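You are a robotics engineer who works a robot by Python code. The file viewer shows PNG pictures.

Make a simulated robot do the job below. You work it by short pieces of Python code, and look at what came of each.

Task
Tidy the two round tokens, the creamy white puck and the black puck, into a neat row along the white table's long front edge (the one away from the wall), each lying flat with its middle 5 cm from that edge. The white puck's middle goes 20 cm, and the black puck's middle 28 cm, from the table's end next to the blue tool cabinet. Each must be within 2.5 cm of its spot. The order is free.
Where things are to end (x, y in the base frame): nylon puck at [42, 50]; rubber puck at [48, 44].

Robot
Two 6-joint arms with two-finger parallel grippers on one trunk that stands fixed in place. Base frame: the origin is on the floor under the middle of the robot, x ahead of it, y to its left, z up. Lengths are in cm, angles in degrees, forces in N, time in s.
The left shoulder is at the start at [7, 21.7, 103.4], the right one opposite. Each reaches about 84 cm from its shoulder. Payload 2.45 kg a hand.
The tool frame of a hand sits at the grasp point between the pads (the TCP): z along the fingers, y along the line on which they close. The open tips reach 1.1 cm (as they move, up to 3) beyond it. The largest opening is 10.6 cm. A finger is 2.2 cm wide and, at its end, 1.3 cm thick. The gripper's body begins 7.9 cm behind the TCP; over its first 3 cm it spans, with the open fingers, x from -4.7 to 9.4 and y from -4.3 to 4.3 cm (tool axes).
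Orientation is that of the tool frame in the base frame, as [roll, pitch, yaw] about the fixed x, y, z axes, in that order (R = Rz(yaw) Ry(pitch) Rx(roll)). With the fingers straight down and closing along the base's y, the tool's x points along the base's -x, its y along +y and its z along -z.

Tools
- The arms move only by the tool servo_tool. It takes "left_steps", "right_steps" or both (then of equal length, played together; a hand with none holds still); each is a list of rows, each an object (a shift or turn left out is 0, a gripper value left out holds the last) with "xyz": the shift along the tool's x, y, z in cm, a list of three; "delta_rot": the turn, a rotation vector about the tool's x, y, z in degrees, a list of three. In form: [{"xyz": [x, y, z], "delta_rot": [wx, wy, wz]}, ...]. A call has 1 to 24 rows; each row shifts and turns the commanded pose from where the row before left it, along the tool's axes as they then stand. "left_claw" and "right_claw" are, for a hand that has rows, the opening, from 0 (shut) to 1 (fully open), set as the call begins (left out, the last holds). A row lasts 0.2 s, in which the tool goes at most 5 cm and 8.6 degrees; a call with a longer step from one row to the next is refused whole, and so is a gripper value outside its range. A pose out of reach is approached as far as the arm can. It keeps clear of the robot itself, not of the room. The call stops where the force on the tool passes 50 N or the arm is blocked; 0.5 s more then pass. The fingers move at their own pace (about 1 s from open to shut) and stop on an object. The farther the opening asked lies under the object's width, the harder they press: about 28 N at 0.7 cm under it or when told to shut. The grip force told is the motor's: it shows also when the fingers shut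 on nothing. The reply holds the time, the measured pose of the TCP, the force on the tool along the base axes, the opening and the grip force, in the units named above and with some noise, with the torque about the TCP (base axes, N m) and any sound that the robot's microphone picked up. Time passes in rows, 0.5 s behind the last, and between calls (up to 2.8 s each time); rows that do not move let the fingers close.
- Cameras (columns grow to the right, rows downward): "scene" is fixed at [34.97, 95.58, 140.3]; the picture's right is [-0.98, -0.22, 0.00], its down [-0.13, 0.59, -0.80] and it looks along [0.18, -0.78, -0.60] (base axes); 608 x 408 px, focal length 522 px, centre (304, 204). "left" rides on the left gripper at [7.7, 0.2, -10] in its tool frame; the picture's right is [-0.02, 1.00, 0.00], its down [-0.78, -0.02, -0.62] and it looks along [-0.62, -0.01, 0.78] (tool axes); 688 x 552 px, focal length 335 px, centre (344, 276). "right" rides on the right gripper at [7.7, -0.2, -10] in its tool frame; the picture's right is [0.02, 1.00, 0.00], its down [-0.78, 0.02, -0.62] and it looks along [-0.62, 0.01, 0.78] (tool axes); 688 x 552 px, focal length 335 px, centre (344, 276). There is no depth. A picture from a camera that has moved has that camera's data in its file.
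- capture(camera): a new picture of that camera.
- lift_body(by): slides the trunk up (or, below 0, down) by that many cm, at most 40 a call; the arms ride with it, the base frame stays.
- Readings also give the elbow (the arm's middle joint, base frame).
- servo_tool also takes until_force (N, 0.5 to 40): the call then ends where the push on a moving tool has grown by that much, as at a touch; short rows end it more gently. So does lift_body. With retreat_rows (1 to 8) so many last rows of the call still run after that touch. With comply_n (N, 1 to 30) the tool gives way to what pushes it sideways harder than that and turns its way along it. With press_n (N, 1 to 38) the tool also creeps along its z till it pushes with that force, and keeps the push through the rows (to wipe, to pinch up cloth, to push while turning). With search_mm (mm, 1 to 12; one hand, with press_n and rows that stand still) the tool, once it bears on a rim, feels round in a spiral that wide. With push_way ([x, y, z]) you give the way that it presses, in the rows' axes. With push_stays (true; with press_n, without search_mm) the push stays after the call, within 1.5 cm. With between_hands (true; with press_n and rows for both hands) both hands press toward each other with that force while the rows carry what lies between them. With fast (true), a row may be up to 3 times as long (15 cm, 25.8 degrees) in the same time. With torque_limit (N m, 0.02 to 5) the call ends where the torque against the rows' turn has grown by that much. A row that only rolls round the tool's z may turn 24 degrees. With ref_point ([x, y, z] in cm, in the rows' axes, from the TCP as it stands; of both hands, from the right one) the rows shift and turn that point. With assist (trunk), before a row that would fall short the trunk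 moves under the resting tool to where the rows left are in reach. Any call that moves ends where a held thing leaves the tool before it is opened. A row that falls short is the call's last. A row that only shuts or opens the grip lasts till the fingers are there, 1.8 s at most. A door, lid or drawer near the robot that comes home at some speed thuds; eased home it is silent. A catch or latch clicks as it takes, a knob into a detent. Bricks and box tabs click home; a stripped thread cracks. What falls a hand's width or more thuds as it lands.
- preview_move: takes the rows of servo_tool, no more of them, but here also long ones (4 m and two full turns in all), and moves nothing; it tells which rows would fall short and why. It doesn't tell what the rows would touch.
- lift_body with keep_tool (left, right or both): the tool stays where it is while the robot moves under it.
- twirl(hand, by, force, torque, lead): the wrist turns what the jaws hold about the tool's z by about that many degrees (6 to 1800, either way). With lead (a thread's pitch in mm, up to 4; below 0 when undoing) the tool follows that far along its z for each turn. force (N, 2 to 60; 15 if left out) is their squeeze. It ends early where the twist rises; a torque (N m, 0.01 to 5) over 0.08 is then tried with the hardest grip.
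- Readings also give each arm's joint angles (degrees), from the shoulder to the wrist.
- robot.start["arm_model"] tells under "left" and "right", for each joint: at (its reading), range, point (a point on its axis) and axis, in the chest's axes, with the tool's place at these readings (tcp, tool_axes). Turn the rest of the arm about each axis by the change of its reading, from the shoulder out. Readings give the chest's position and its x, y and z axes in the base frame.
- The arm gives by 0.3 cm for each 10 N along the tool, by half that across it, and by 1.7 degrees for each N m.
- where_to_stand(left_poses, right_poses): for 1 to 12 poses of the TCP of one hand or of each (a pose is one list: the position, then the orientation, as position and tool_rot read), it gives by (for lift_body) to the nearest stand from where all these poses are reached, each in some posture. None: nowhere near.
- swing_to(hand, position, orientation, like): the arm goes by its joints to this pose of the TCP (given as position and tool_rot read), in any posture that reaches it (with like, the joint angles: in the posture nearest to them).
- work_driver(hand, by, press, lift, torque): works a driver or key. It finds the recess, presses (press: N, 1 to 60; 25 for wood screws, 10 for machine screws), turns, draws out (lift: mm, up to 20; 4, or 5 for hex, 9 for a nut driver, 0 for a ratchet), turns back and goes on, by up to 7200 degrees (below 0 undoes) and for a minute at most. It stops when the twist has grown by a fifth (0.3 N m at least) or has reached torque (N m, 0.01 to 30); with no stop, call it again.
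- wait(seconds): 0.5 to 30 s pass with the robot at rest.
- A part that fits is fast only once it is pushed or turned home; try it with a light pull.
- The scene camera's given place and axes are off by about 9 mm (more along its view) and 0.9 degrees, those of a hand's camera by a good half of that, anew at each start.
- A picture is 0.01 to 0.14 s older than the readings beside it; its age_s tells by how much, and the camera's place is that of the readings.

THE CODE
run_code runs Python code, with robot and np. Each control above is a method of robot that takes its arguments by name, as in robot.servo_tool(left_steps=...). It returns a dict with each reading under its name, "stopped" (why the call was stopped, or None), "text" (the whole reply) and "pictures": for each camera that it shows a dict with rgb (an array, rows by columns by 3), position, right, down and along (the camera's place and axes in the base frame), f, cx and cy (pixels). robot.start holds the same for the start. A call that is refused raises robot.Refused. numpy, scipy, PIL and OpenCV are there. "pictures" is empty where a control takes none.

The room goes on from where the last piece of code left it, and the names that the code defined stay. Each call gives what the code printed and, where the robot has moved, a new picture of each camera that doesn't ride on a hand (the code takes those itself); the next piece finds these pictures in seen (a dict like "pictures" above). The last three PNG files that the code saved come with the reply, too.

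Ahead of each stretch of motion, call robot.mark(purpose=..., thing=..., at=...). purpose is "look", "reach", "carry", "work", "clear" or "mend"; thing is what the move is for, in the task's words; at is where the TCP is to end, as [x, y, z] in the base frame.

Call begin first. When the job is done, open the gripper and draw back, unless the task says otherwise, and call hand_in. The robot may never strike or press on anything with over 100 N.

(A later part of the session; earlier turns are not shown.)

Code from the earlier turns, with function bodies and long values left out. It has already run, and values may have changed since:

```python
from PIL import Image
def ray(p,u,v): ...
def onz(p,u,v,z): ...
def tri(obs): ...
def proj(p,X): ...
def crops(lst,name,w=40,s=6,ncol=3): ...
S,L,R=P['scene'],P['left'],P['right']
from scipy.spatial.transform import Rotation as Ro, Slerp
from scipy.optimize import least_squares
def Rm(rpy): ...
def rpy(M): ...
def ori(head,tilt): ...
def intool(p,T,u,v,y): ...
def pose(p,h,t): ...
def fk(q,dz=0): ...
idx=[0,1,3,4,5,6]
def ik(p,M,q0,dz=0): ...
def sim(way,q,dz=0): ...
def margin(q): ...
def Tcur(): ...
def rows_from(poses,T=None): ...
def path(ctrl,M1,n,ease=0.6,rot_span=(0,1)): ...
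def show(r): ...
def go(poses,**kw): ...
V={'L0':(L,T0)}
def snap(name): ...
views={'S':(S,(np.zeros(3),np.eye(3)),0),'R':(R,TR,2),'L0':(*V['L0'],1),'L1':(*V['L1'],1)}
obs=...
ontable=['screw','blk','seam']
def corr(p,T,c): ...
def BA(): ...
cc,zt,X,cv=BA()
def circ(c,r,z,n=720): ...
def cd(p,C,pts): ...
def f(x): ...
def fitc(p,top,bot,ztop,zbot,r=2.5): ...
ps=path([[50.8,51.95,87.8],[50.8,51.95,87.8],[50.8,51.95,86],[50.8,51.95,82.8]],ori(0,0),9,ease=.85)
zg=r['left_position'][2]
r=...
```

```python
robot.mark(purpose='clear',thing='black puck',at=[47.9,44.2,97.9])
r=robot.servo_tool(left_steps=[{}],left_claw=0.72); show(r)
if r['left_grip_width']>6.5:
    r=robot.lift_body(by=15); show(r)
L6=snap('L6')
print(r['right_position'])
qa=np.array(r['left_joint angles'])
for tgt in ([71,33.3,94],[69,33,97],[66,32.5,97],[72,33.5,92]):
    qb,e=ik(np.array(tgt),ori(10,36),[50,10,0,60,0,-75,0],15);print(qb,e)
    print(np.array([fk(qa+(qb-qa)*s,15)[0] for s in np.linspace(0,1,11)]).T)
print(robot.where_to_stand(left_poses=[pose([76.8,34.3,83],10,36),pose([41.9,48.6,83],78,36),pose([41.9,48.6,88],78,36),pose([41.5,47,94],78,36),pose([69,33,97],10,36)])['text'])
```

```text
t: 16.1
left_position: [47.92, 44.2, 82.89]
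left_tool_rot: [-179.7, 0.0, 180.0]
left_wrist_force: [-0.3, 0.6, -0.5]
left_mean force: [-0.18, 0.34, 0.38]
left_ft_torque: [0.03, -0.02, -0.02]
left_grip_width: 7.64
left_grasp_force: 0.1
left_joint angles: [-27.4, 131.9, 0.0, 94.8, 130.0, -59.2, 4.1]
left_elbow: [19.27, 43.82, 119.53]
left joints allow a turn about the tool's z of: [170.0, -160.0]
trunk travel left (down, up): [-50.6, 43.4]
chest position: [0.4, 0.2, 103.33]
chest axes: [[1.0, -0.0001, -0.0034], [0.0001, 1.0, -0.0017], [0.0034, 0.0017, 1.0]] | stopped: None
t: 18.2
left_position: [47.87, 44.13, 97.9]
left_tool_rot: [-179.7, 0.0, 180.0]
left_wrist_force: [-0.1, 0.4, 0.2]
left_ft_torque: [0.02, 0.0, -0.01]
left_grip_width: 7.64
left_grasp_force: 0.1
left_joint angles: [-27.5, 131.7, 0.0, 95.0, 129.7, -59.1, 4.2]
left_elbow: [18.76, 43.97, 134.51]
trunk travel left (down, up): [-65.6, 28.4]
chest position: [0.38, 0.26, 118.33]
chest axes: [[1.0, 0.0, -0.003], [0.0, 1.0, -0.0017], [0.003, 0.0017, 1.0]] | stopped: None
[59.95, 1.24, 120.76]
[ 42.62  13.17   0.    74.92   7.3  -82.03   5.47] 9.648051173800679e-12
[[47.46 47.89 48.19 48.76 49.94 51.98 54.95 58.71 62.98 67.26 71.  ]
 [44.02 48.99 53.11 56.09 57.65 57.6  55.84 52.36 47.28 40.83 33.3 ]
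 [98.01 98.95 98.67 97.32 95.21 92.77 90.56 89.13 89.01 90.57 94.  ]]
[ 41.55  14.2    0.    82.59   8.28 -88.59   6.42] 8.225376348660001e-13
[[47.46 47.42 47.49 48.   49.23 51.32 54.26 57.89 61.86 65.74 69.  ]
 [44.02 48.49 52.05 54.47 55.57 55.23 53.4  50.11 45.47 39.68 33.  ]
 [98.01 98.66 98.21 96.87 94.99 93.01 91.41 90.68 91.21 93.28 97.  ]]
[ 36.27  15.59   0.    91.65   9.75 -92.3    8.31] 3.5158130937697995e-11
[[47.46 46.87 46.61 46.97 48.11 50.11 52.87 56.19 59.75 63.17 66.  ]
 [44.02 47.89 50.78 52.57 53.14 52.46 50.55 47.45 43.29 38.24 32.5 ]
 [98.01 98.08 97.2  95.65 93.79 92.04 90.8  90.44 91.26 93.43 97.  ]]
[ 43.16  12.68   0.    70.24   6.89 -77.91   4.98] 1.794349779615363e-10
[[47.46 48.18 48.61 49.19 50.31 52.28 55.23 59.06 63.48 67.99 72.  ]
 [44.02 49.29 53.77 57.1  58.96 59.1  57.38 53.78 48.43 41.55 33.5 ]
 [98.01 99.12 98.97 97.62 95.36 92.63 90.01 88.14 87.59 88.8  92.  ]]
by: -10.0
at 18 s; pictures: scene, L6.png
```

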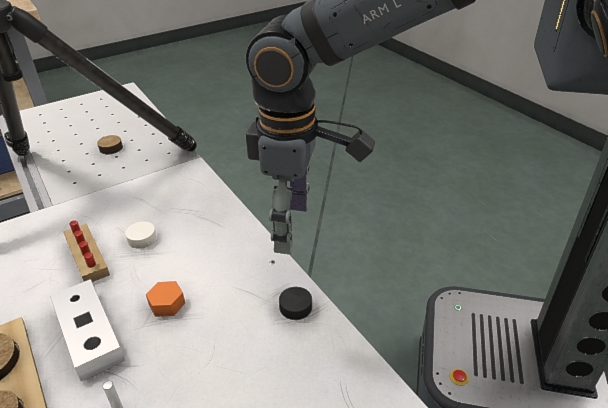

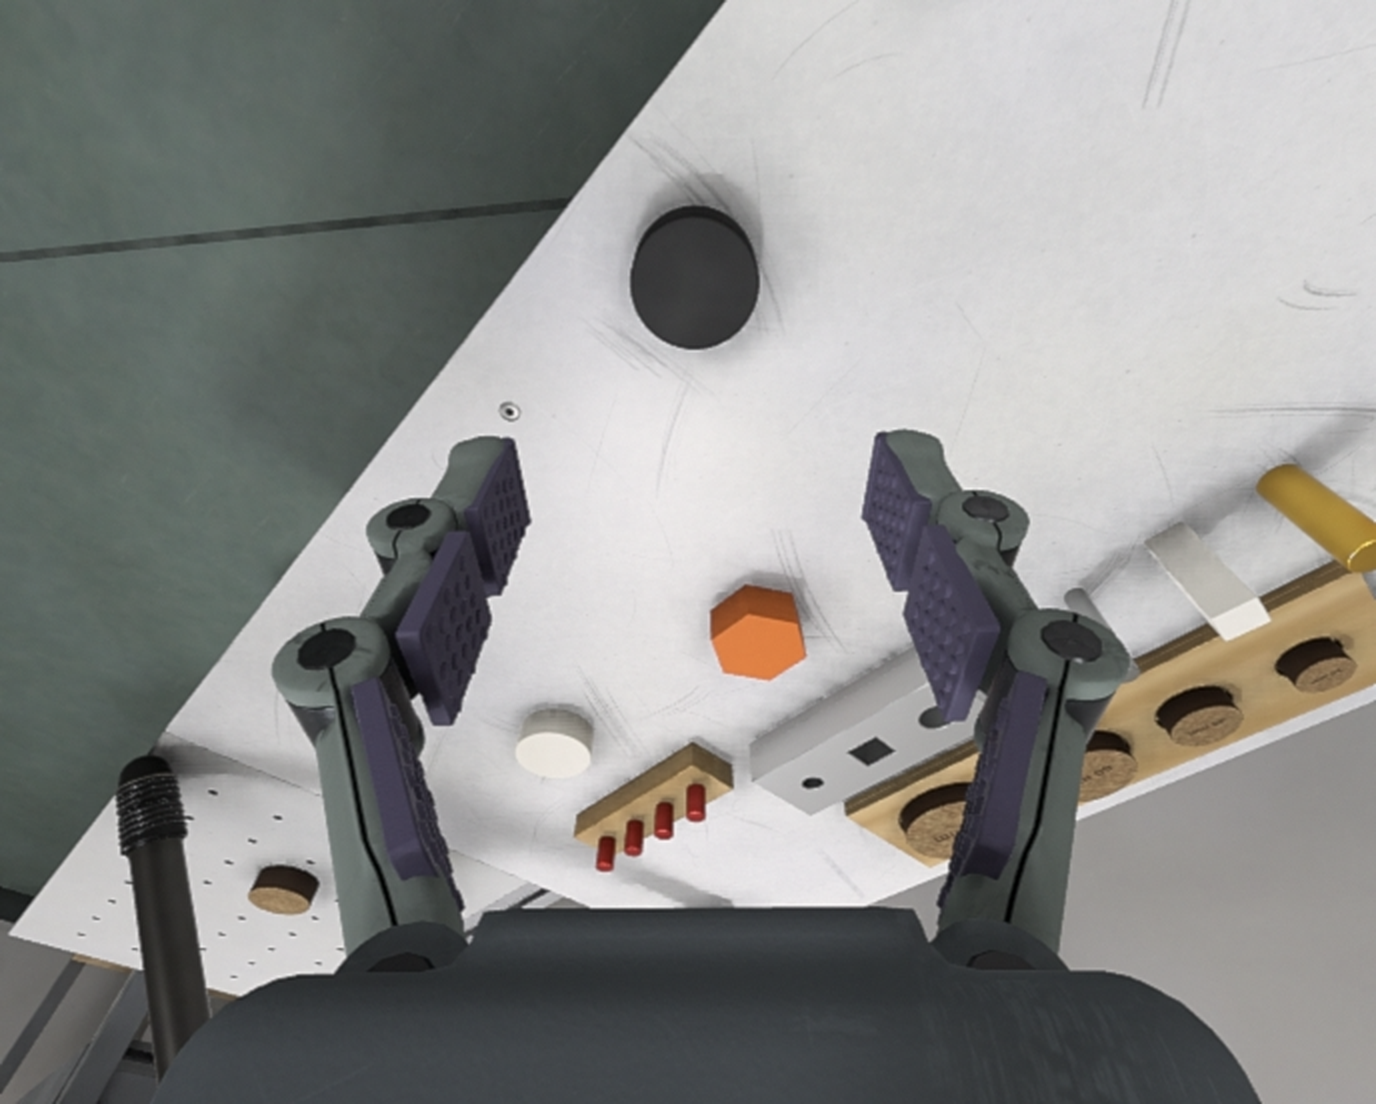

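```python
def ws(*a): return robot.where_to_stand(left_poses=[pose(*a)])['text']
for t in (34,36,38,40,42): print('grasp',t,[ws([76.8,34.3,82.8],h,t) for h in (5,10,15)])
for t in (36,40):
  for h in (65,72,78,85):
    print('place',t,h,[ws([42.2-1.2*np.cos(np.radians(h)),49.8-1.2*np.sin(np.radians(h)),z],h,t) for z in (82.8,86,90,94)])
print(ws([69,33,97],10,36),ws([71,33.3,94],10,36),ws([72,33.5,92],10,38))
```

```text
grasp 34 ['by: -10.0', 'by: -10.0', 'by: -10.0']
grasp 36 ['by: -10.0', 'by: -10.0', 'by: -10.0']
grasp 38 ['by: -20.0', 'by: -20.0', 'by: -20.0']
grasp 40 ['by: -20.0', 'by: -20.0', 'by: -20.0']
grasp 42 ['by: -20.0', 'by: -20.0', 'by: -20.0']
place 36 65 ['by: 0.0', 'by: 0.0', 'by: 10.0', 'by: 10.0']
place 36 72 ['by: 0.0', 'by: 0.0', 'by: 0.0', 'by: 10.0']
place 36 78 ['by: 0.0', 'by: 0.0', 'by: 0.0', 'by: 0.0']
place 36 85 ['by: 0.0', 'by: 0.0', 'by: 0.0', 'by: 0.0']
place 40 65 ['by: 0.0', 'by: 0.0', 'by: 10.0', 'by: 10.0']
place 40 72 ['by: 0.0', 'by: 0.0', 'by: 0.0', 'by: 0.0']
place 40 78 ['by: 0.0', 'by: 0.0', 'by: 0.0', 'by: 0.0']
place 40 85 ['by: 0.0', 'by: 0.0', 'by: 0.0', 'by: 0.0']
by: 0.0 by: 0.0 by: -10.0
at 18 s; pictures: scene
```

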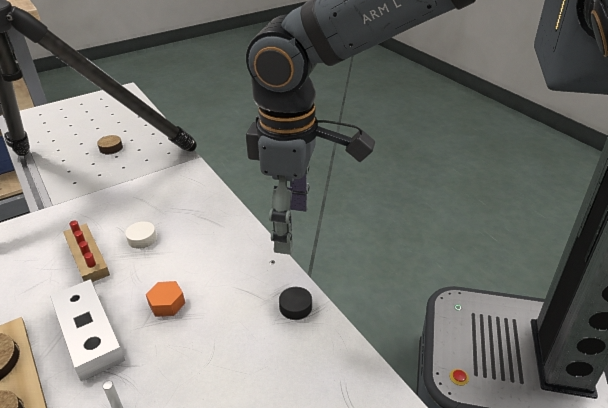

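```python
for t in (30,33,36,40):
    print(t,robot.preview_move(left_steps=rows_from([([76.8,34.3,82.8],ori(10,t))]))['text'], ik(np.array([76.8,34.3,82.8]),ori(10,t),[50,10,0,60,0,-75,0],15))
for t in (30,33,36,40): print('grasp',t,[(h,ws([76.8,34.3,82.8],h,t)) for h in (-30,-20,-10,0,10,20,30)])
```

```text
30 left hand would fall short: row 1 (row 1: joint 2 at its end (1 is at the shoulder); short by 24.6 cm and 22.0 degrees; another posture of the arm reaches the last pose; with assist the robot looks for a place from which the rows are in reach) (array([ 68.34,   9.87,   0.  ,  10.93,   3.61, -49.3 ,   0.16]), np.float64(0.1600631842038136))
33 left hand would fall short: row 1 (row 1: joint 2 at its end (1 is at the shoulder); short by 24.4 cm and 25.0 degrees; another posture of the arm reaches the last pose; with assist the robot looks for a place from which the rows are in reach) (array([ 59.45,  10.09,   0.  ,  26.41,   4.49, -53.27,   1.17]), np.float64(1.4171550113923508e-12))
36 left hand would fall short: row 1 (row 1: joint 2 at its end (1 is at the shoulder); short by 23.9 cm and 26.0 degrees; another posture of the arm reaches the last pose; with assist the robot looks for a place from which the rows are in reach) (array([ 54.5 ,  10.25,   0.  ,  34.2 ,   4.82, -53.15,   1.89]), np.float64(6.602437852135398e-12))
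40 left hand would fall short: row 1 (row 1: joint 2 at its end (1 is at the shoulder); short by 23.3 cm and 28.0 degrees; another posture of the arm reaches the last pose; with assist the robot looks for a place from which the rows are in reach) (array([ 49.7 ,  10.42,   0.  ,  41.  ,   4.96, -51.19,   2.74]), np.float64(3.2897207008485217e-14))
grasp 30 [(-30, 'by: None'), (-20, 'by: None'), (-10, 'by: None'), (0, 'by: None'), (10, 'by: None'), (20, 'by: None'), (30, 'by: None')]
grasp 33 [(-30, 'by: None'), (-20, 'by: None'), (-10, 'by: None'), (0, 'by: None'), (10, 'by: -20.0'), (20, 'by: None'), (30, 'by: None')]
grasp 36 [(-30, 'by: None'), (-20, 'by: None'), (-10, 'by: -20.0'), (0, 'by: -10.0'), (10, 'by: -10.0'), (20, 'by: -10.0'), (30, 'by: -20.0')]
grasp 40 [(-30, 'by: None'), (-20, 'by: -20.0'), (-10, 'by: -20.0'), (0, 'by: -20.0'), (10, 'by: -20.0'), (20, 'by: -20.0'), (30, 'by: -20.0')]
at 18 s; pictures: scene
```

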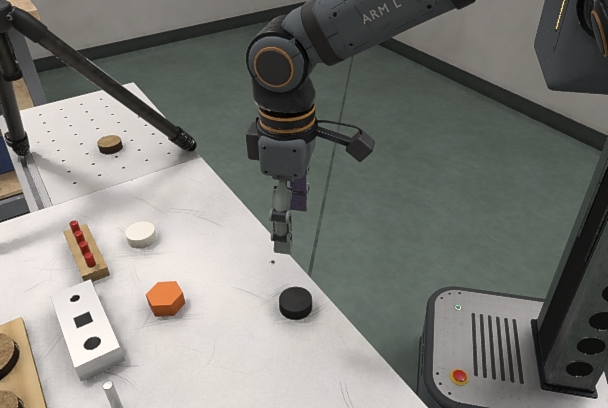

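```python
TILT=34
tgt=[71.3,33.4,93.8]
qb,e=ik(np.array(tgt),ori(10,TILT),[50,10,0,60,0,-75,0],15);print(qb,e)
print(np.array([fk(qa+(qb-qa)*s,15)[0] for s in np.linspace(0,1,11)]).T)
robot.mark(purpose='reach',thing='white puck',at=[76.8,34.3,83])
try:
    r=robot.swing_to(hand='left',position=tgt,orientation=rpy(ori(10,TILT)).tolist(),like=qb.tolist()); show(r)
    L7=snap('L7')
except robot.Refused as ex: print('refused',ex)
```

```text
[ 44.72  12.93   0.    71.73   7.18 -82.94   4.92] 4.3536519652094685e-13
[[47.46 48.01 48.33 48.84 49.96 51.95 54.91 58.74 63.1  67.49 71.3 ]
 [44.02 49.19 53.56 56.76 58.51 58.56 56.8  53.22 47.95 41.23 33.4 ]
 [98.01 99.18 99.07 97.79 95.63 93.07 90.69 89.09 88.84 90.35 93.8 ]]
t: 22.1
left_position: [71.35, 33.36, 93.81]
left_tool_rot: [-179.8, 33.7, -169.9]
left_wrist_force: [0.1, -0.5, 0.6]
left_ft_torque: [0.02, 0.0, 0.03]
left_grip_width: 7.64
left_grasp_force: 0.1
left_joint angles: [44.0, 13.2, 0.0, 73.5, 7.5, -84.1, 5.3]
left_elbow: [29.17, 28.62, 99.5]
trunk travel left (down, up): [-65.6, 28.4]
chest position: [0.39, 0.1, 118.47]
chest axes: [[1.0, 0.0, -0.0041], [0.0, 1.0, -0.0009], [0.0041, 0.0009, 1.0]] | stopped: None
at 22 s; pictures: scene, L7.png
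```

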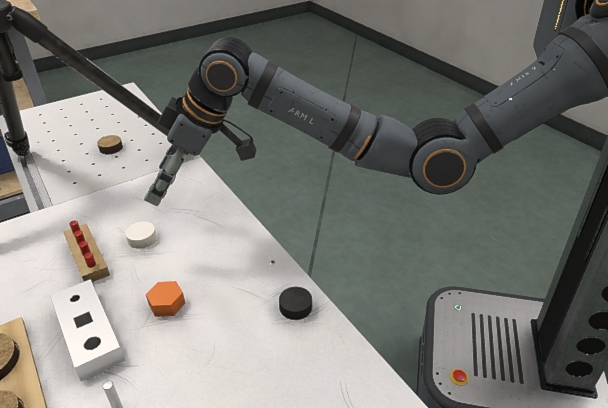

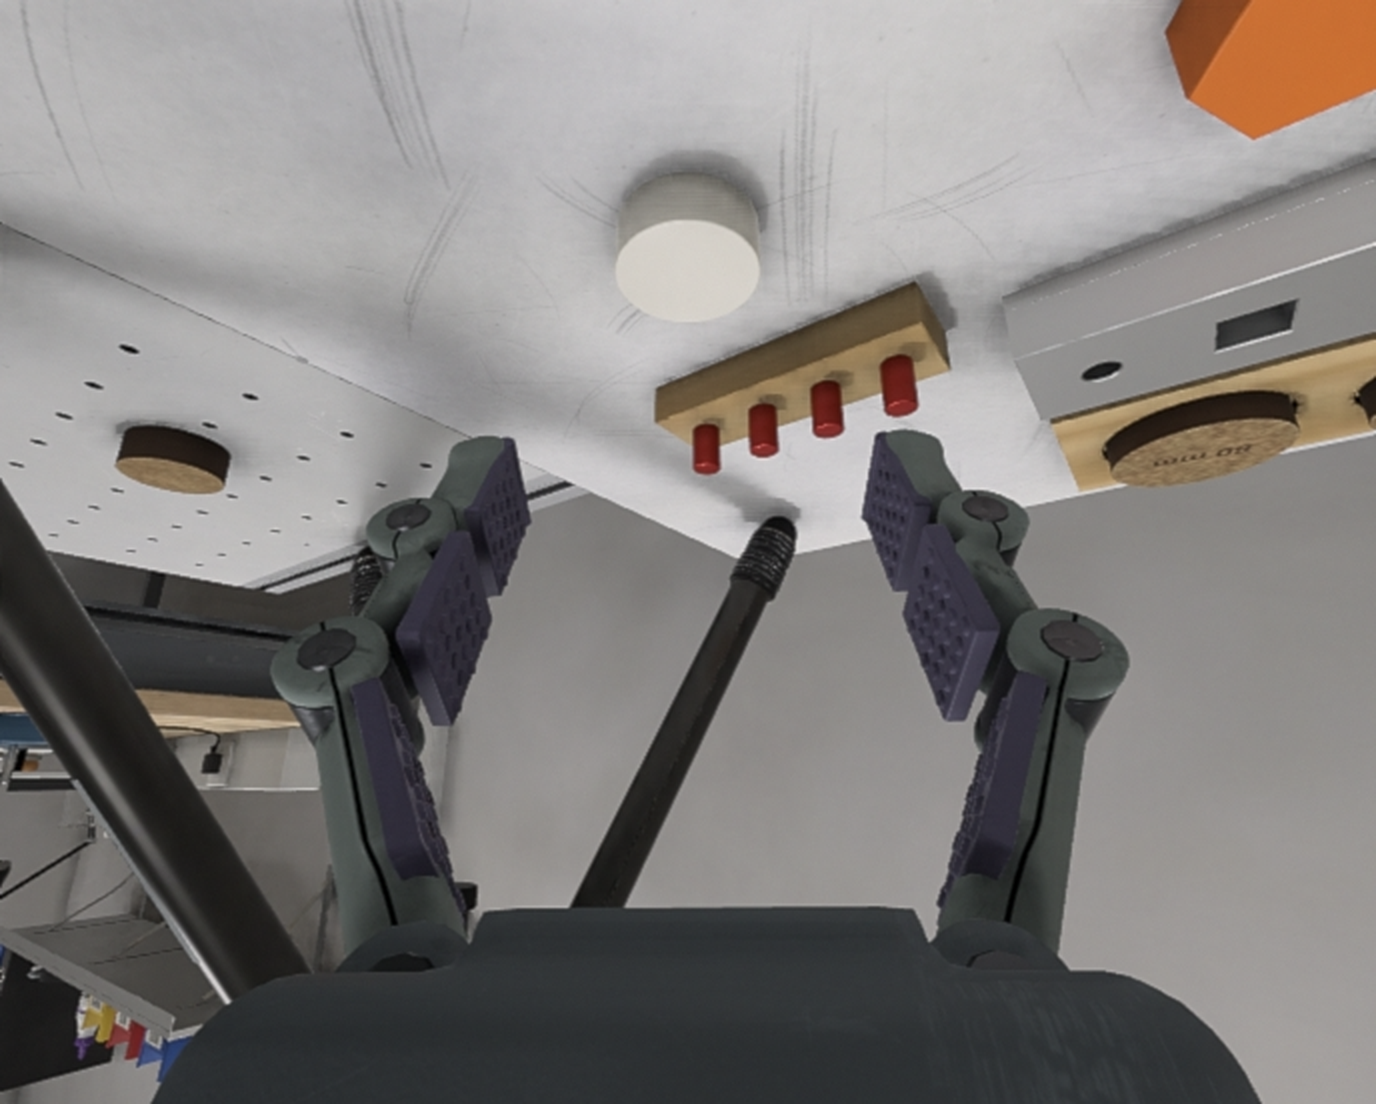

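```python
views['L6']=(*V['L6'],1);views['L7']=(*V['L7'],1)
obs['screw']['L6']=(510,411)
obs['white'].update({'L6':(553,754),'L7':(688,273)})
obs['h2'].update({'L6':(871,751),'L7':(1256,325)})
obs['h3'].update({'L6':(813,783),'L7':(1102,371)})
obs['cork'].update({'L6':(280,900),'L7':(171,475)})
obs['corner']['L6']=(10,936)
obs['hexA'].update({'L6':(769,680),'L7':(1254,139)})
obs['strip']={'L0':(697,713),'L6':(693,743),'L7':(917,282),'L1':(494,804)};ontable.append('strip')
cc,zt,X,cv=BA()
for z0 in (zt-.3,zt,zt+.3):
    print(z0,fitc(cv['L7'],np.array([(615,270),(760,270),(688,219),(688,322)])/2,[(344,86.5)],z0+1.85,z0))
print('black',fitc(cv['L6'],np.array([(631,280),(759,280),(695,217),(695,349)])/2,[(347.5,103)],zt+1.85,zt))
print('strip',onz(cv['L7'],917/2,141,zt),onz(cv['L7'],656/2,194,zt))
```

```text
[[-0.89  0.02 -0.09  0.6  -0.51  0.04]
 [ 0.41 -0.21 -0.38  0.28  0.15 -0.53]
 [-0.33 -0.2  -0.03 -0.02 -0.06  0.07]] 
table 79.7505868777313 +- 0.13320737735161312 dw 0.07830050435082886 ext [1.11 2.67 2.95] rms 0.809246378666465 3.3213966395938144
screw [53.86 35.44 79.79]
black [52.08 56.08 81.45]
white [77.96 34.45 81.6 ]
h1 [72.66 58.48 82.62]
h2 [76.04 55.04 82.65]
h3 [79.55 51.71 82.66]
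cork [98.79  7.81 81.65]
corner [110.3  -24.71  80.02]
seam [77.97  7.2  79.78]
peg [56.97 71.84 86.67]
board [69.46 85.41 81.75]
blk [68.71 58.3  79.79]
dot [44.4  47.7  79.66]
dot2 [46.61 63.74 79.75]
hexA [69.89 48.22 82.21]
strip [79.18 43.83 79.71]
79.4505868777313 (array([78.44, 34.52,  2.58]), array([-0.02, -0.02, -0.01,  0.02,  0.03]))
79.7505868777313 (array([78.1 , 34.46,  2.53]), array([-0.01, -0.01,  0.01,  0.01,  0.01]))
80.05058687773129 (array([77.76, 34.41,  2.48]), array([-0.01, -0.01,  0.02,  0.01, -0.01]))
black (array([47.77, 44.03,  2.45]), array([ 0.,  0., -0., -0., -0.]))
strip [79.13 43.79 79.75] [88.46 34.57 79.75]
at 22 s; pictures: none, as the robot has not moved
```

```python
G=np.array([76.87,34.26,83.0])
ps=path([[75.5,34.05,87],G],ori(10,TILT),9,ease=.9)
HP=78
hp=np.array([np.cos(np.radians(HP)),np.sin(np.radians(HP)),0])
PL=np.array([42.1,49.75,83.0])-1.1*hp
pv=robot.preview_move(left_steps=rows_from(ps+[(G+[-1,0,3.5],ori(10,TILT)),([60,36,87.5],ori(35,TILT)),([48,44,88],ori(65,TILT)),(PL+[0,0,4],ori(HP,TILT)),(PL,ori(HP,TILT)),(PL-5*hp+[0,0,10],ori(HP,TILT))]))['text'];print(pv)
if pv.startswith('every row'):
    robot.mark(purpose='reach',thing='white puck',at=G.tolist())
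    r=go(ps)
    L8=snap('L8')
```

```text
left hand would fall short: row 15 (row 15: joint 5 at its end (1 is at the shoulder); short by 1.4 cm and 0.0 degrees; another posture of the arm reaches the last pose; with assist the robot looks for a place from which the rows are in reach)
at 22 s; pictures: scene
```

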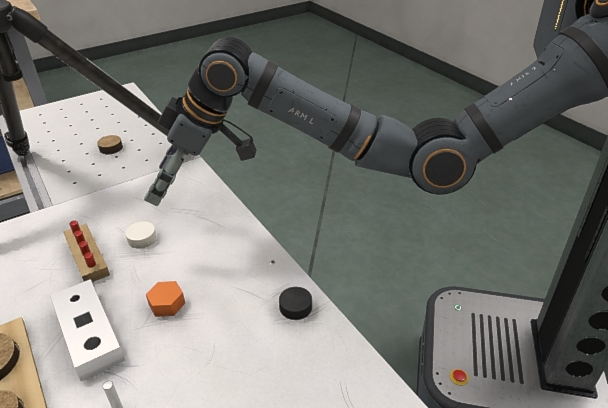

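```python
robot.mark(purpose='reach',thing='white puck',at=G.tolist())
r=go(ps)
L8=snap('L8')
```

```text
t: 25.3
left_position: [76.86, 34.42, 83.05]
left_tool_rot: [-179.9, 34.3, -169.9]
left_wrist_force: [0.4, -0.6, 0.0]
left_ft_torque: [0.0, -0.02, 0.0]
left_grip_width: 7.64
left_grasp_force: 0.0
left_joint angles: [54.8, 10.5, 0.0, 35.4, 4.9, -56.2, 1.9]
left_elbow: [32.58, 27.19, 103.81]
left joints allow a turn about the tool's z of: [170.0, -170.0]
trunk travel left (down, up): [-65.6, 28.4]
chest position: [0.41, 0.12, 118.47]
chest axes: [[1.0, 0.0, -0.0042], [0.0, 1.0, -0.0011], [0.0042, 0.0011, 1.0]] | stopped: None
at 25 s; pictures: scene, L8.png
```

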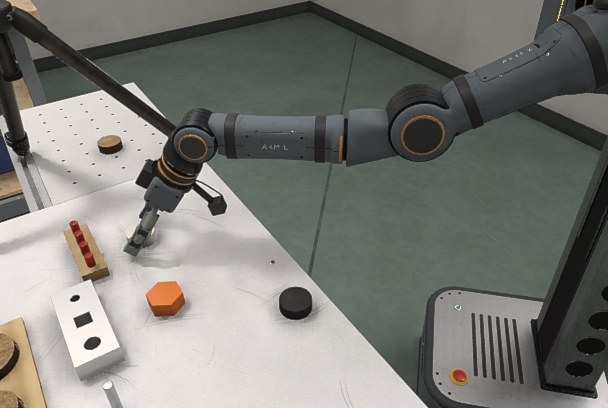

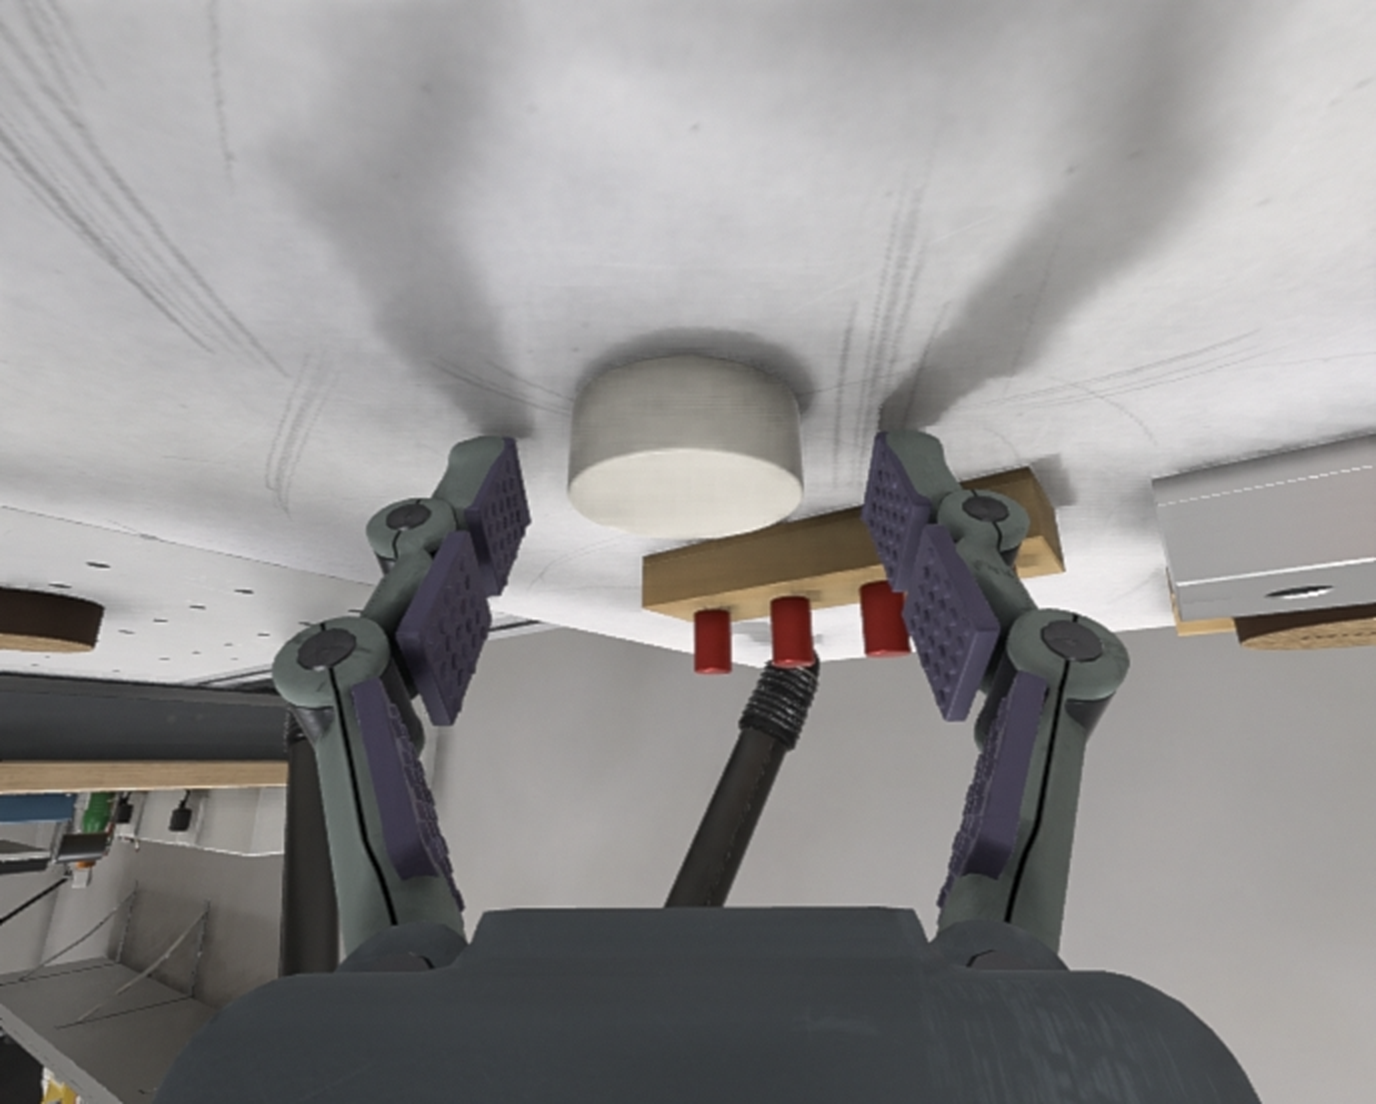

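```python
r=robot.servo_tool(left_steps=[{},{}],left_claw=0.0); show(r)
L9=snap('L9')
p,M=Tcur(); zg=p[2]
MP=Ro.from_euler('z',HP-10,degrees=True).as_matrix()@M
ps=path([p+[0,0,6],[62,39,85.5],[53,52,85.5],[PL[0],PL[1]+.8,89],[PL[0],PL[1],zg+.6]],MP,22,ease=.85,rot_span=(.05,.95))
q=np.array(r['left_joint angles'])
for a,b in ps:
    q,e=ik(a,b,q,15);c=a[:2]+1.1*b[:2,2]/np.linalg.norm(b[:2,2])
    print(a,'d black %.1f hex %.1f'%(np.linalg.norm(c-[47.8,44]),np.linalg.norm(c-[67,47.5])),q[idx].round(0),round(e,2))
print(robot.preview_move(left_steps=rows_from(ps))['text'])
```

```text
t: 26.7
left_position: [76.86, 34.46, 83.04]
left_tool_rot: [-179.8, 34.3, -169.9]
left_wrist_force: [0.1, 0.5, -0.3]
left_mean force: [0.13, 0.01, -0.22]
left_ft_torque: [0.01, 0.01, 0.03]
left_grip_width: 4.95
left_grasp_force: 27.7
left_joint angles: [54.7, 10.5, 0.0, 35.5, 5.1, -56.2, 1.8]
left_elbow: [32.71, 27.08, 104.01]
left joints allow a turn about the tool's z of: [170.0, -170.0]
trunk travel left (down, up): [-65.6, 28.4]
chest position: [0.42, 0.13, 118.47]
chest axes: [[1.0, 0.0, -0.0043], [0.0, 1.0, -0.0011], [0.0043, 0.0011, 1.0]] | stopped: None
[76.82 34.47 83.53] d black 31.5 hex 16.8 [ 57.  10.  32.   5. -55.   1.] 0.0
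[76.5  34.58 84.34] d black 31.2 hex 16.6 [ 55.  11.  37.   5. -58.   2.] 0.0
[75.64 34.91 85.17] d black 30.2 hex 15.7 [ 52.  11.  44.   5. -62.   3.] 0.0
[74.31 35.48 85.75] d black 28.8 hex 14.4 [ 48.  12.  51.   4. -66.   7.] 0.0
[72.67 36.24 86.12] d black 27.0 hex 12.8 [ 44.  13.  58.   3. -69.  11.] 0.0
[70.83 37.16 86.33] d black 24.9 hex 11.1 [ 40.  14.  65.   2. -73.  15.] 0.0
[68.82 38.22 86.44] d black 22.6 hex 9.3 [ 37.  15.  71.   1. -76.  20.] 0.0
[66.69 39.39 86.48] d black 20.3 hex 7.6 [ 33.  17.  76.   1. -79.  24.] 0.0
[64.46 40.64 86.48] d black 17.8 hex 6.5 [ 30.  19.  81.   0. -81.  29.] 0.0
[62.18 41.94 86.47] d black 15.3 hex 6.3 [ 26.  21.  86.   0. -84.  35.] 0.0
[59.85 43.25 86.46] d black 12.8 hex 7.3 [ 23.  23.  90.   0. -87.  40.] 0.0
[57.5  44.52 86.47] d black 10.5 hex 9.0 [ 20.  26.  94.   1. -89.  45.] 0.0
[55.16 45.73 86.49] d black 8.4 hex 11.2 [ 17.  29.  97.   2. -92.  51.] 0.0
[52.85 46.81 86.52] d black 6.8 hex 13.6 [ 13.  33. 100.   4. -94.  57.] 0.0
[50.6  47.73 86.54] d black 5.8 hex 15.9 [ 10.  37. 103.   6. -97.  63.] 0.0
[48.45 48.45 86.53] d black 5.6 hex 18.2 [  7.  40. 106.   9. -98.  69.] 0.0
[46.43 48.94 86.45] d black 6.1 hex 20.4 [   4.   44.  108.   12. -100.   76.] 0.0
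[44.62 49.16 86.21] d black 6.8 hex 22.2 [   0.   47.  110.   14. -101.   81.] 0.0
[43.15 49.13 85.72] d black 7.6 hex 23.8 [  -2.   49.  112.   15. -102.   86.] 0.0
[42.23 48.93 84.93] d black 8.0 hex 24.7 [  -4.   50.  113.   16. -101.   89.] 0.0
[41.91 48.76 84.12] d black 8.1 hex 25.0 [  -5.   49.  113.   15. -101.   89.] 0.0
[41.87 48.67 83.64] d black 8.1 hex 25.0 [  -6.   48.  112.   14. -100.   89.] 0.0
every row is in reach
at 27 s; pictures: scene, L9.png
```

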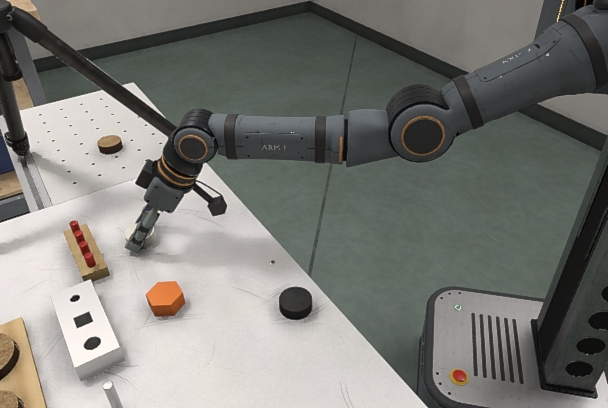

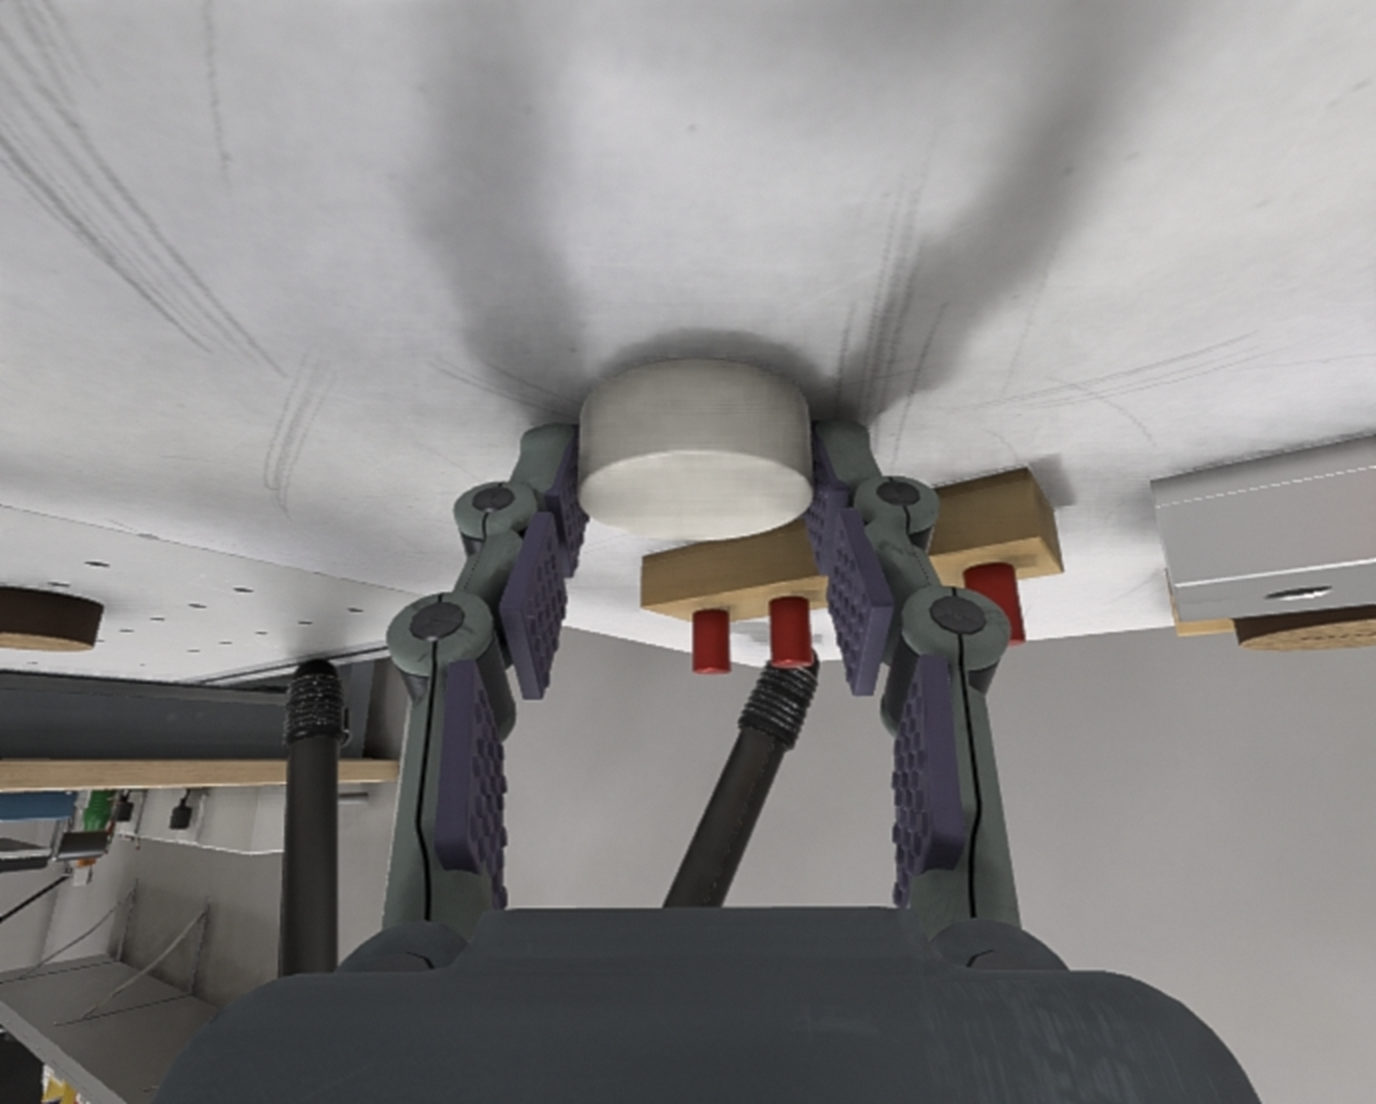

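```python
PL=np.array([42.1,49.7,83.0])-1.2*hp
ps=path([p+[0,0,7.5],[62,39,86.5],[53,52,86.5],[PL[0],PL[1]+.8,90.5],[PL[0],PL[1],zg+.6]],MP,22,ease=.85,rot_span=(.05,.95))
pv=robot.preview_move(left_steps=rows_from(ps))['text'];print(pv)
if pv.startswith('every'):
    robot.mark(purpose='carry',thing='white puck',at=PL.tolist())
    r=go(ps)
    if r['stopped'] is None and r['left_grip_width']>4.6:
        p,M=Tcur(); d=p[2]-(zg-0.4)
        r=robot.servo_tool(left_steps=[{'xyz':(M.T@[0,0,-d/4]).tolist()}]*4,until_force=3); show(r)
    L10=snap('L10')
```

```text
every row is in reach
t: 32.3
left_position: [41.81, 48.27, 83.78]
left_tool_rot: [179.8, 34.3, -102.1]
left_wrist_force: [0.1, -0.9, -1.0]
left_ft_torque: [0.01, 0.01, -0.02]
left_grip_width: 4.95
left_grasp_force: 27.7
left_joint angles: [-6.1, 48.2, 0.0, 113.6, 13.8, -101.2, 89.1]
left_elbow: [7.99, 43.56, 98.83]
left joints allow a turn about the tool's z of: [260.0, -80.0]
trunk travel left (down, up): [-65.6, 28.4]
chest position: [0.33, 0.26, 118.33]
chest axes: [[1.0, 0.0, -0.0031], [0.0, 1.0, -0.0017], [0.0031, 0.0017, 1.0]] | stopped: None
t: 33.8
left_position: [41.92, 48.37, 83.09]
left_tool_rot: [179.8, 34.4, -102.1]
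left_wrist_force: [-0.4, -0.2, -0.7]
left_ft_torque: [-0.01, -0.02, 0.0]
left_grip_width: 4.95
left_grasp_force: 28.1
left_joint angles: [-6.2, 47.2, 0.0, 112.8, 12.8, -100.3, 88.6]
left_elbow: [7.75, 43.45, 98.11]
left joints allow a turn about the tool's z of: [260.0, -80.0]
trunk travel left (down, up): [-65.7, 28.3]
chest position: [0.36, 0.29, 118.32]
chest axes: [[1.0, 0.0, -0.0033], [0.0, 1.0, -0.0019], [0.0033, 0.0019, 1.0]]
stopped in row 4 (left hand): the force on the tool changed by as much as was asked; the commanded pose now lies on the row's line, as far along as the tool got | stopped: stopped in row 4 (left hand): the force on the tool changed by as much as was asked; the commanded pose now lies on the row's line, as far along as the tool got
at 34 s; pictures: scene, L10.png
```

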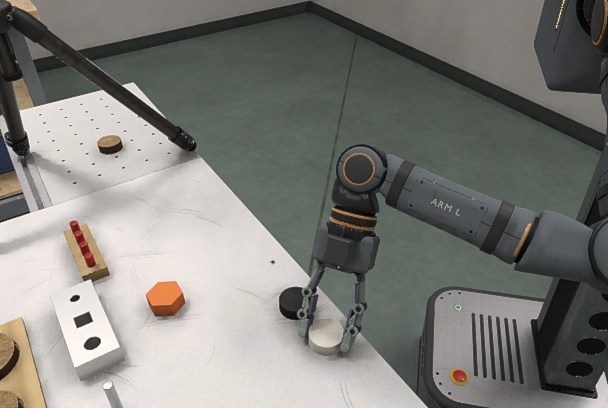

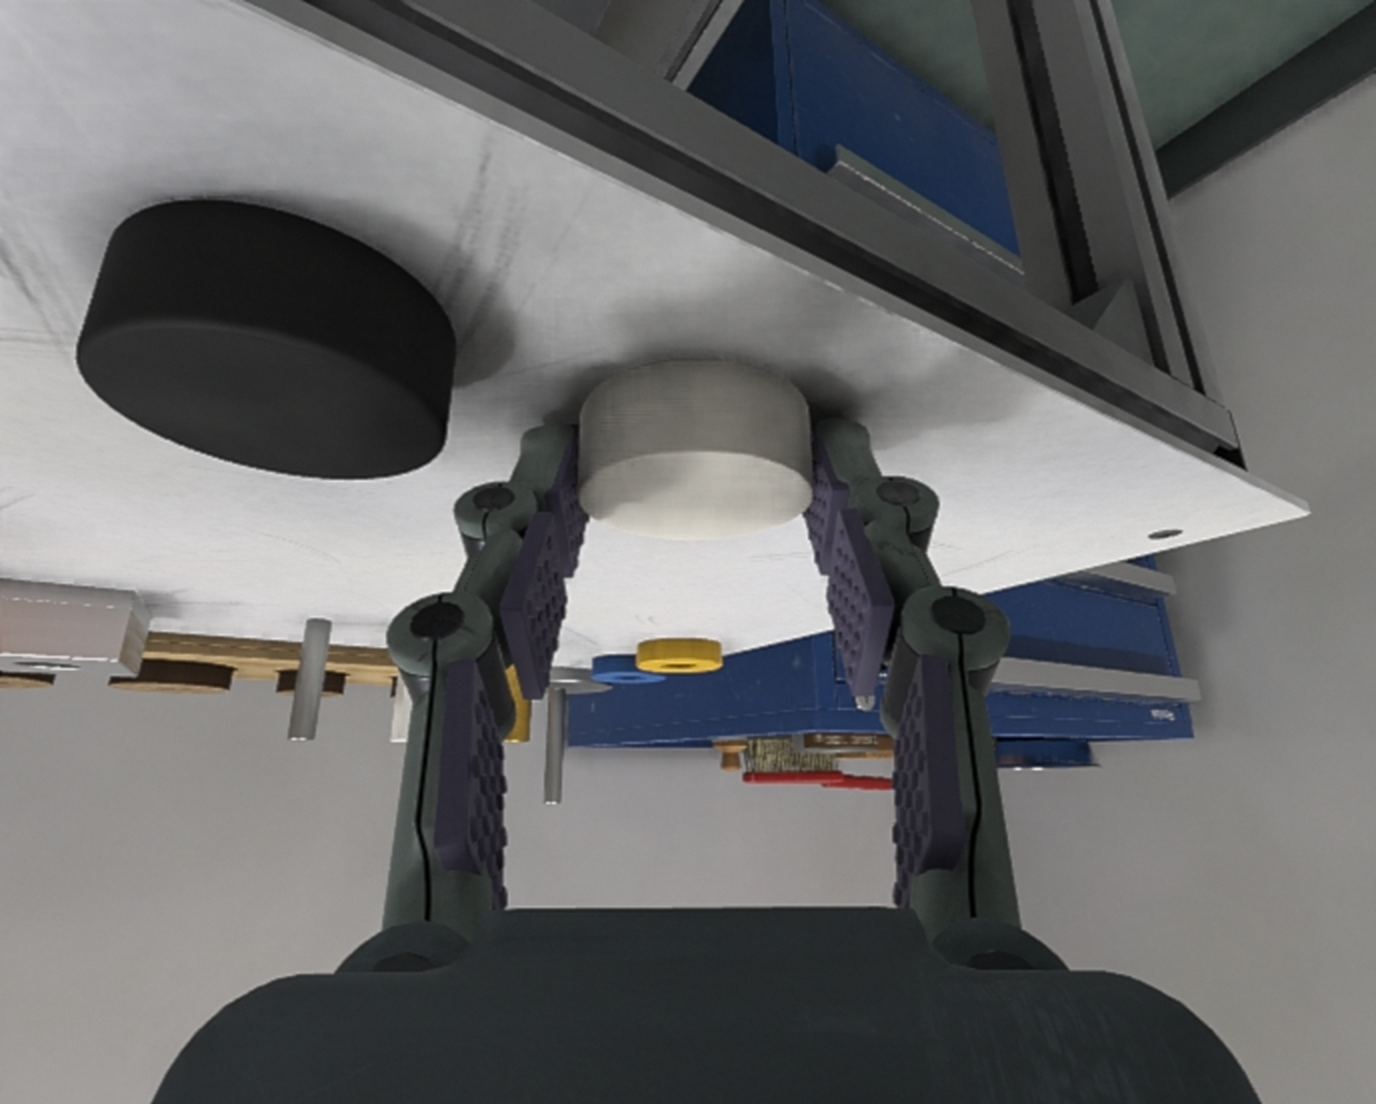

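```python
p,M=Tcur()
up=p+[0,0.5,13]
ps=path([p+[0,0,7],up],M,7,ease=.8)
pv=robot.preview_move(left_steps=rows_from(ps))['text'];print(pv)
robot.mark(purpose='clear',thing='white puck',at=up.tolist())
r=robot.servo_tool(left_steps=[{}],left_claw=0.66); show(r)
if r['left_grip_width']>6.3:
    if pv.startswith('every'): r=go(ps)
    else: r=robot.lift_body(by=13); show(r)
L11=snap('L11')
```

```text
every row is in reach
t: 34.5
left_position: [41.93, 48.39, 83.05]
left_tool_rot: [179.8, 34.3, -102.1]
left_wrist_force: [-0.5, -0.2, -0.2]
left_mean force: [-0.15, -0.1, -0.12]
left_ft_torque: [0.0, -0.02, -0.02]
left_grip_width: 6.95
left_grasp_force: 0.3
left_joint angles: [-6.3, 47.1, 0.0, 112.9, 12.7, -100.4, 88.6]
left_elbow: [7.84, 43.58, 97.66]
left joints allow a turn about the tool's z of: [260.0, -80.0]
trunk travel left (down, up): [-65.7, 28.3]
chest position: [0.32, 0.25, 118.33]
chest axes: [[1.0, 0.0, -0.0029], [0.0, 1.0, -0.0016], [0.0029, 0.0016, 1.0]] | stopped: None
t: 37.3
left_position: [41.73, 48.8, 96.02]
left_tool_rot: [180.0, 34.8, -102.0]
left_wrist_force: [0.4, 0.9, -0.8]
left_ft_torque: [-0.02, 0.02, 0.0]
left_grip_width: 6.95
left_grasp_force: 0.0
left_joint angles: [-1.0, 75.9, 0.0, 121.7, 43.0, -106.0, 102.0]
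left_elbow: [9.74, 50.53, 111.13]
left joints allow a turn about the tool's z of: [270.0, -70.0]
trunk travel left (down, up): [-65.7, 28.3]
chest position: [0.32, 0.28, 118.33]
chest axes: [[1.0, 0.0, -0.003], [0.0, 1.0, -0.0018], [0.003, 0.0018, 1.0]] | stopped: None
at 37 s; pictures: scene, L11.png
```

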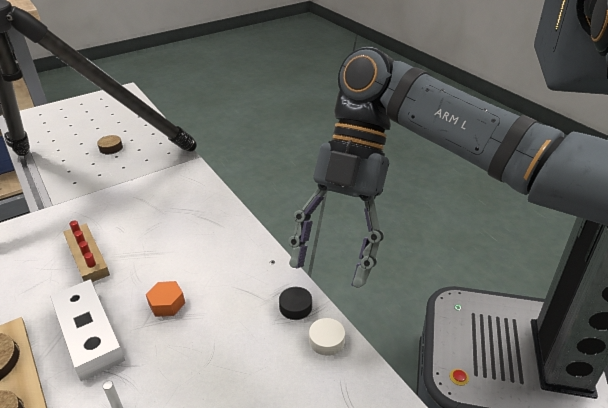

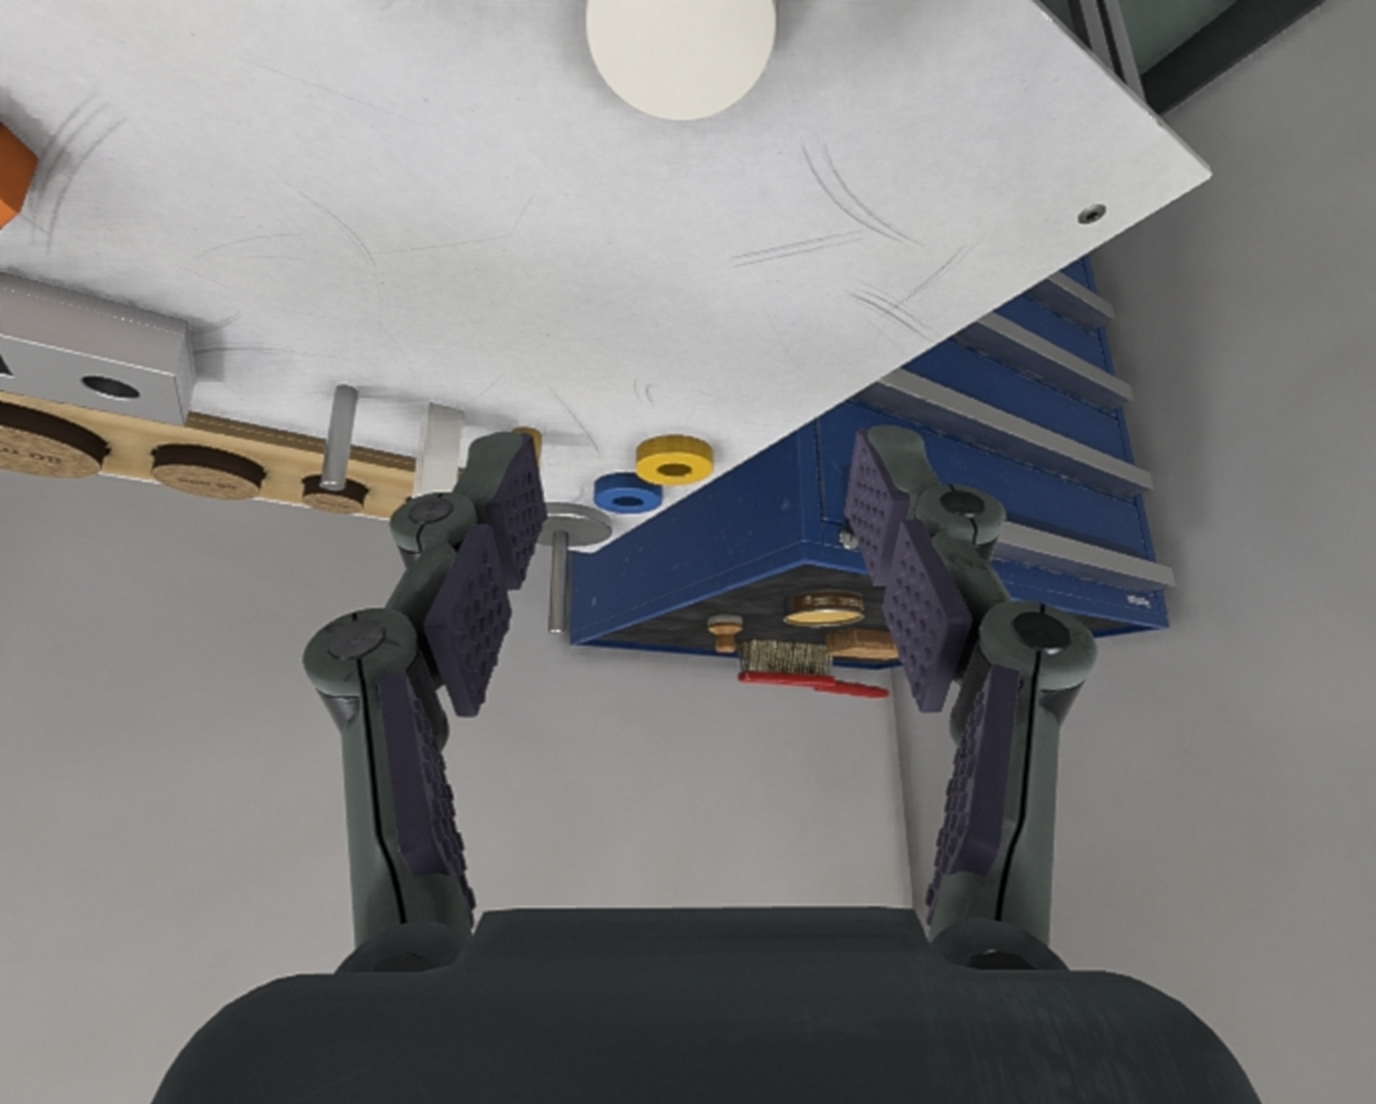

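```python
p11=corr(*V['L11'],cc[1])
corner=onz(p11,1210/2,177/2,zt)[:2]; endp=onz(p11,600/2,551/2,zt)[:2]
al=X['seam'][:2]-corner; al/=np.linalg.norm(al); inn=np.array([-al[1],al[0]])
print(corner,al,(endp-corner)/np.linalg.norm(endp-corner))
w=fitc(p11,np.array([(586,20),(776,20),(681,120),(612,90),(750,90)])/2,[],zt+1.85,zt)[0]
for n,c in [('white hand',w[:2]),('white scene',onz(cv['S'],327,332,zt+1.85)[:2]),('black scene',onz(cv['S'],295.5,298.5,zt+1.85)[:2]),('black hand',np.array([47.77,44.03]))]:
    print(n,c,'from end %.1f from edge %.1f'%((c-corner)@al,(c-corner)@inn))
Image.fromarray(np.hstack([S['rgb'],seen['scene']['rgb']])).save('cmp.png')
```

```text
[24.81 59.84] [ 0.71 -0.7 ] [0.69 0.72]
white hand [42.17 49.32] from end 19.7 from edge 4.7
white scene [42.02 49.12] from end 19.8 from edge 4.5
black scene [47.78 44.  ] from end 27.5 from edge 4.9
black hand [47.77 44.03] from end 27.4 from edge 4.9
at 37 s; pictures: cmp.png
```

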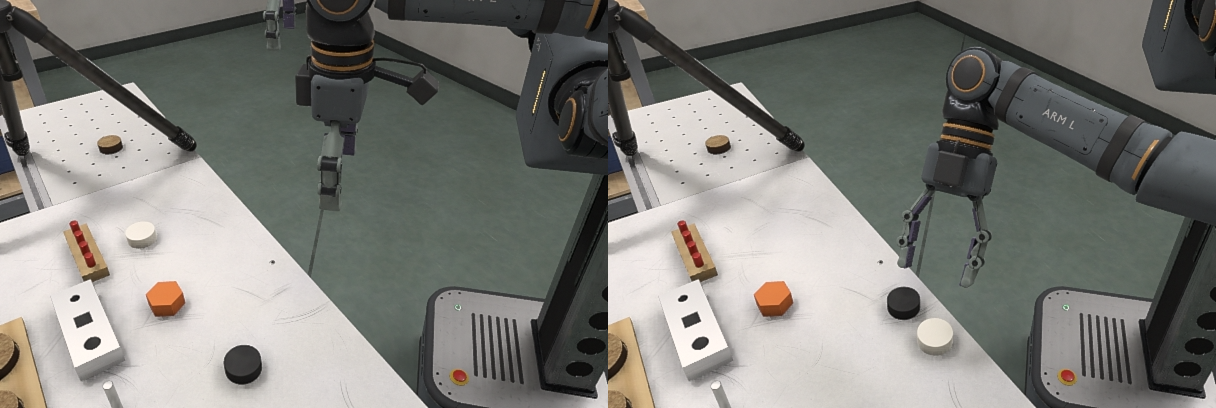

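Request:
hand_in()

```text
Handed in.
```

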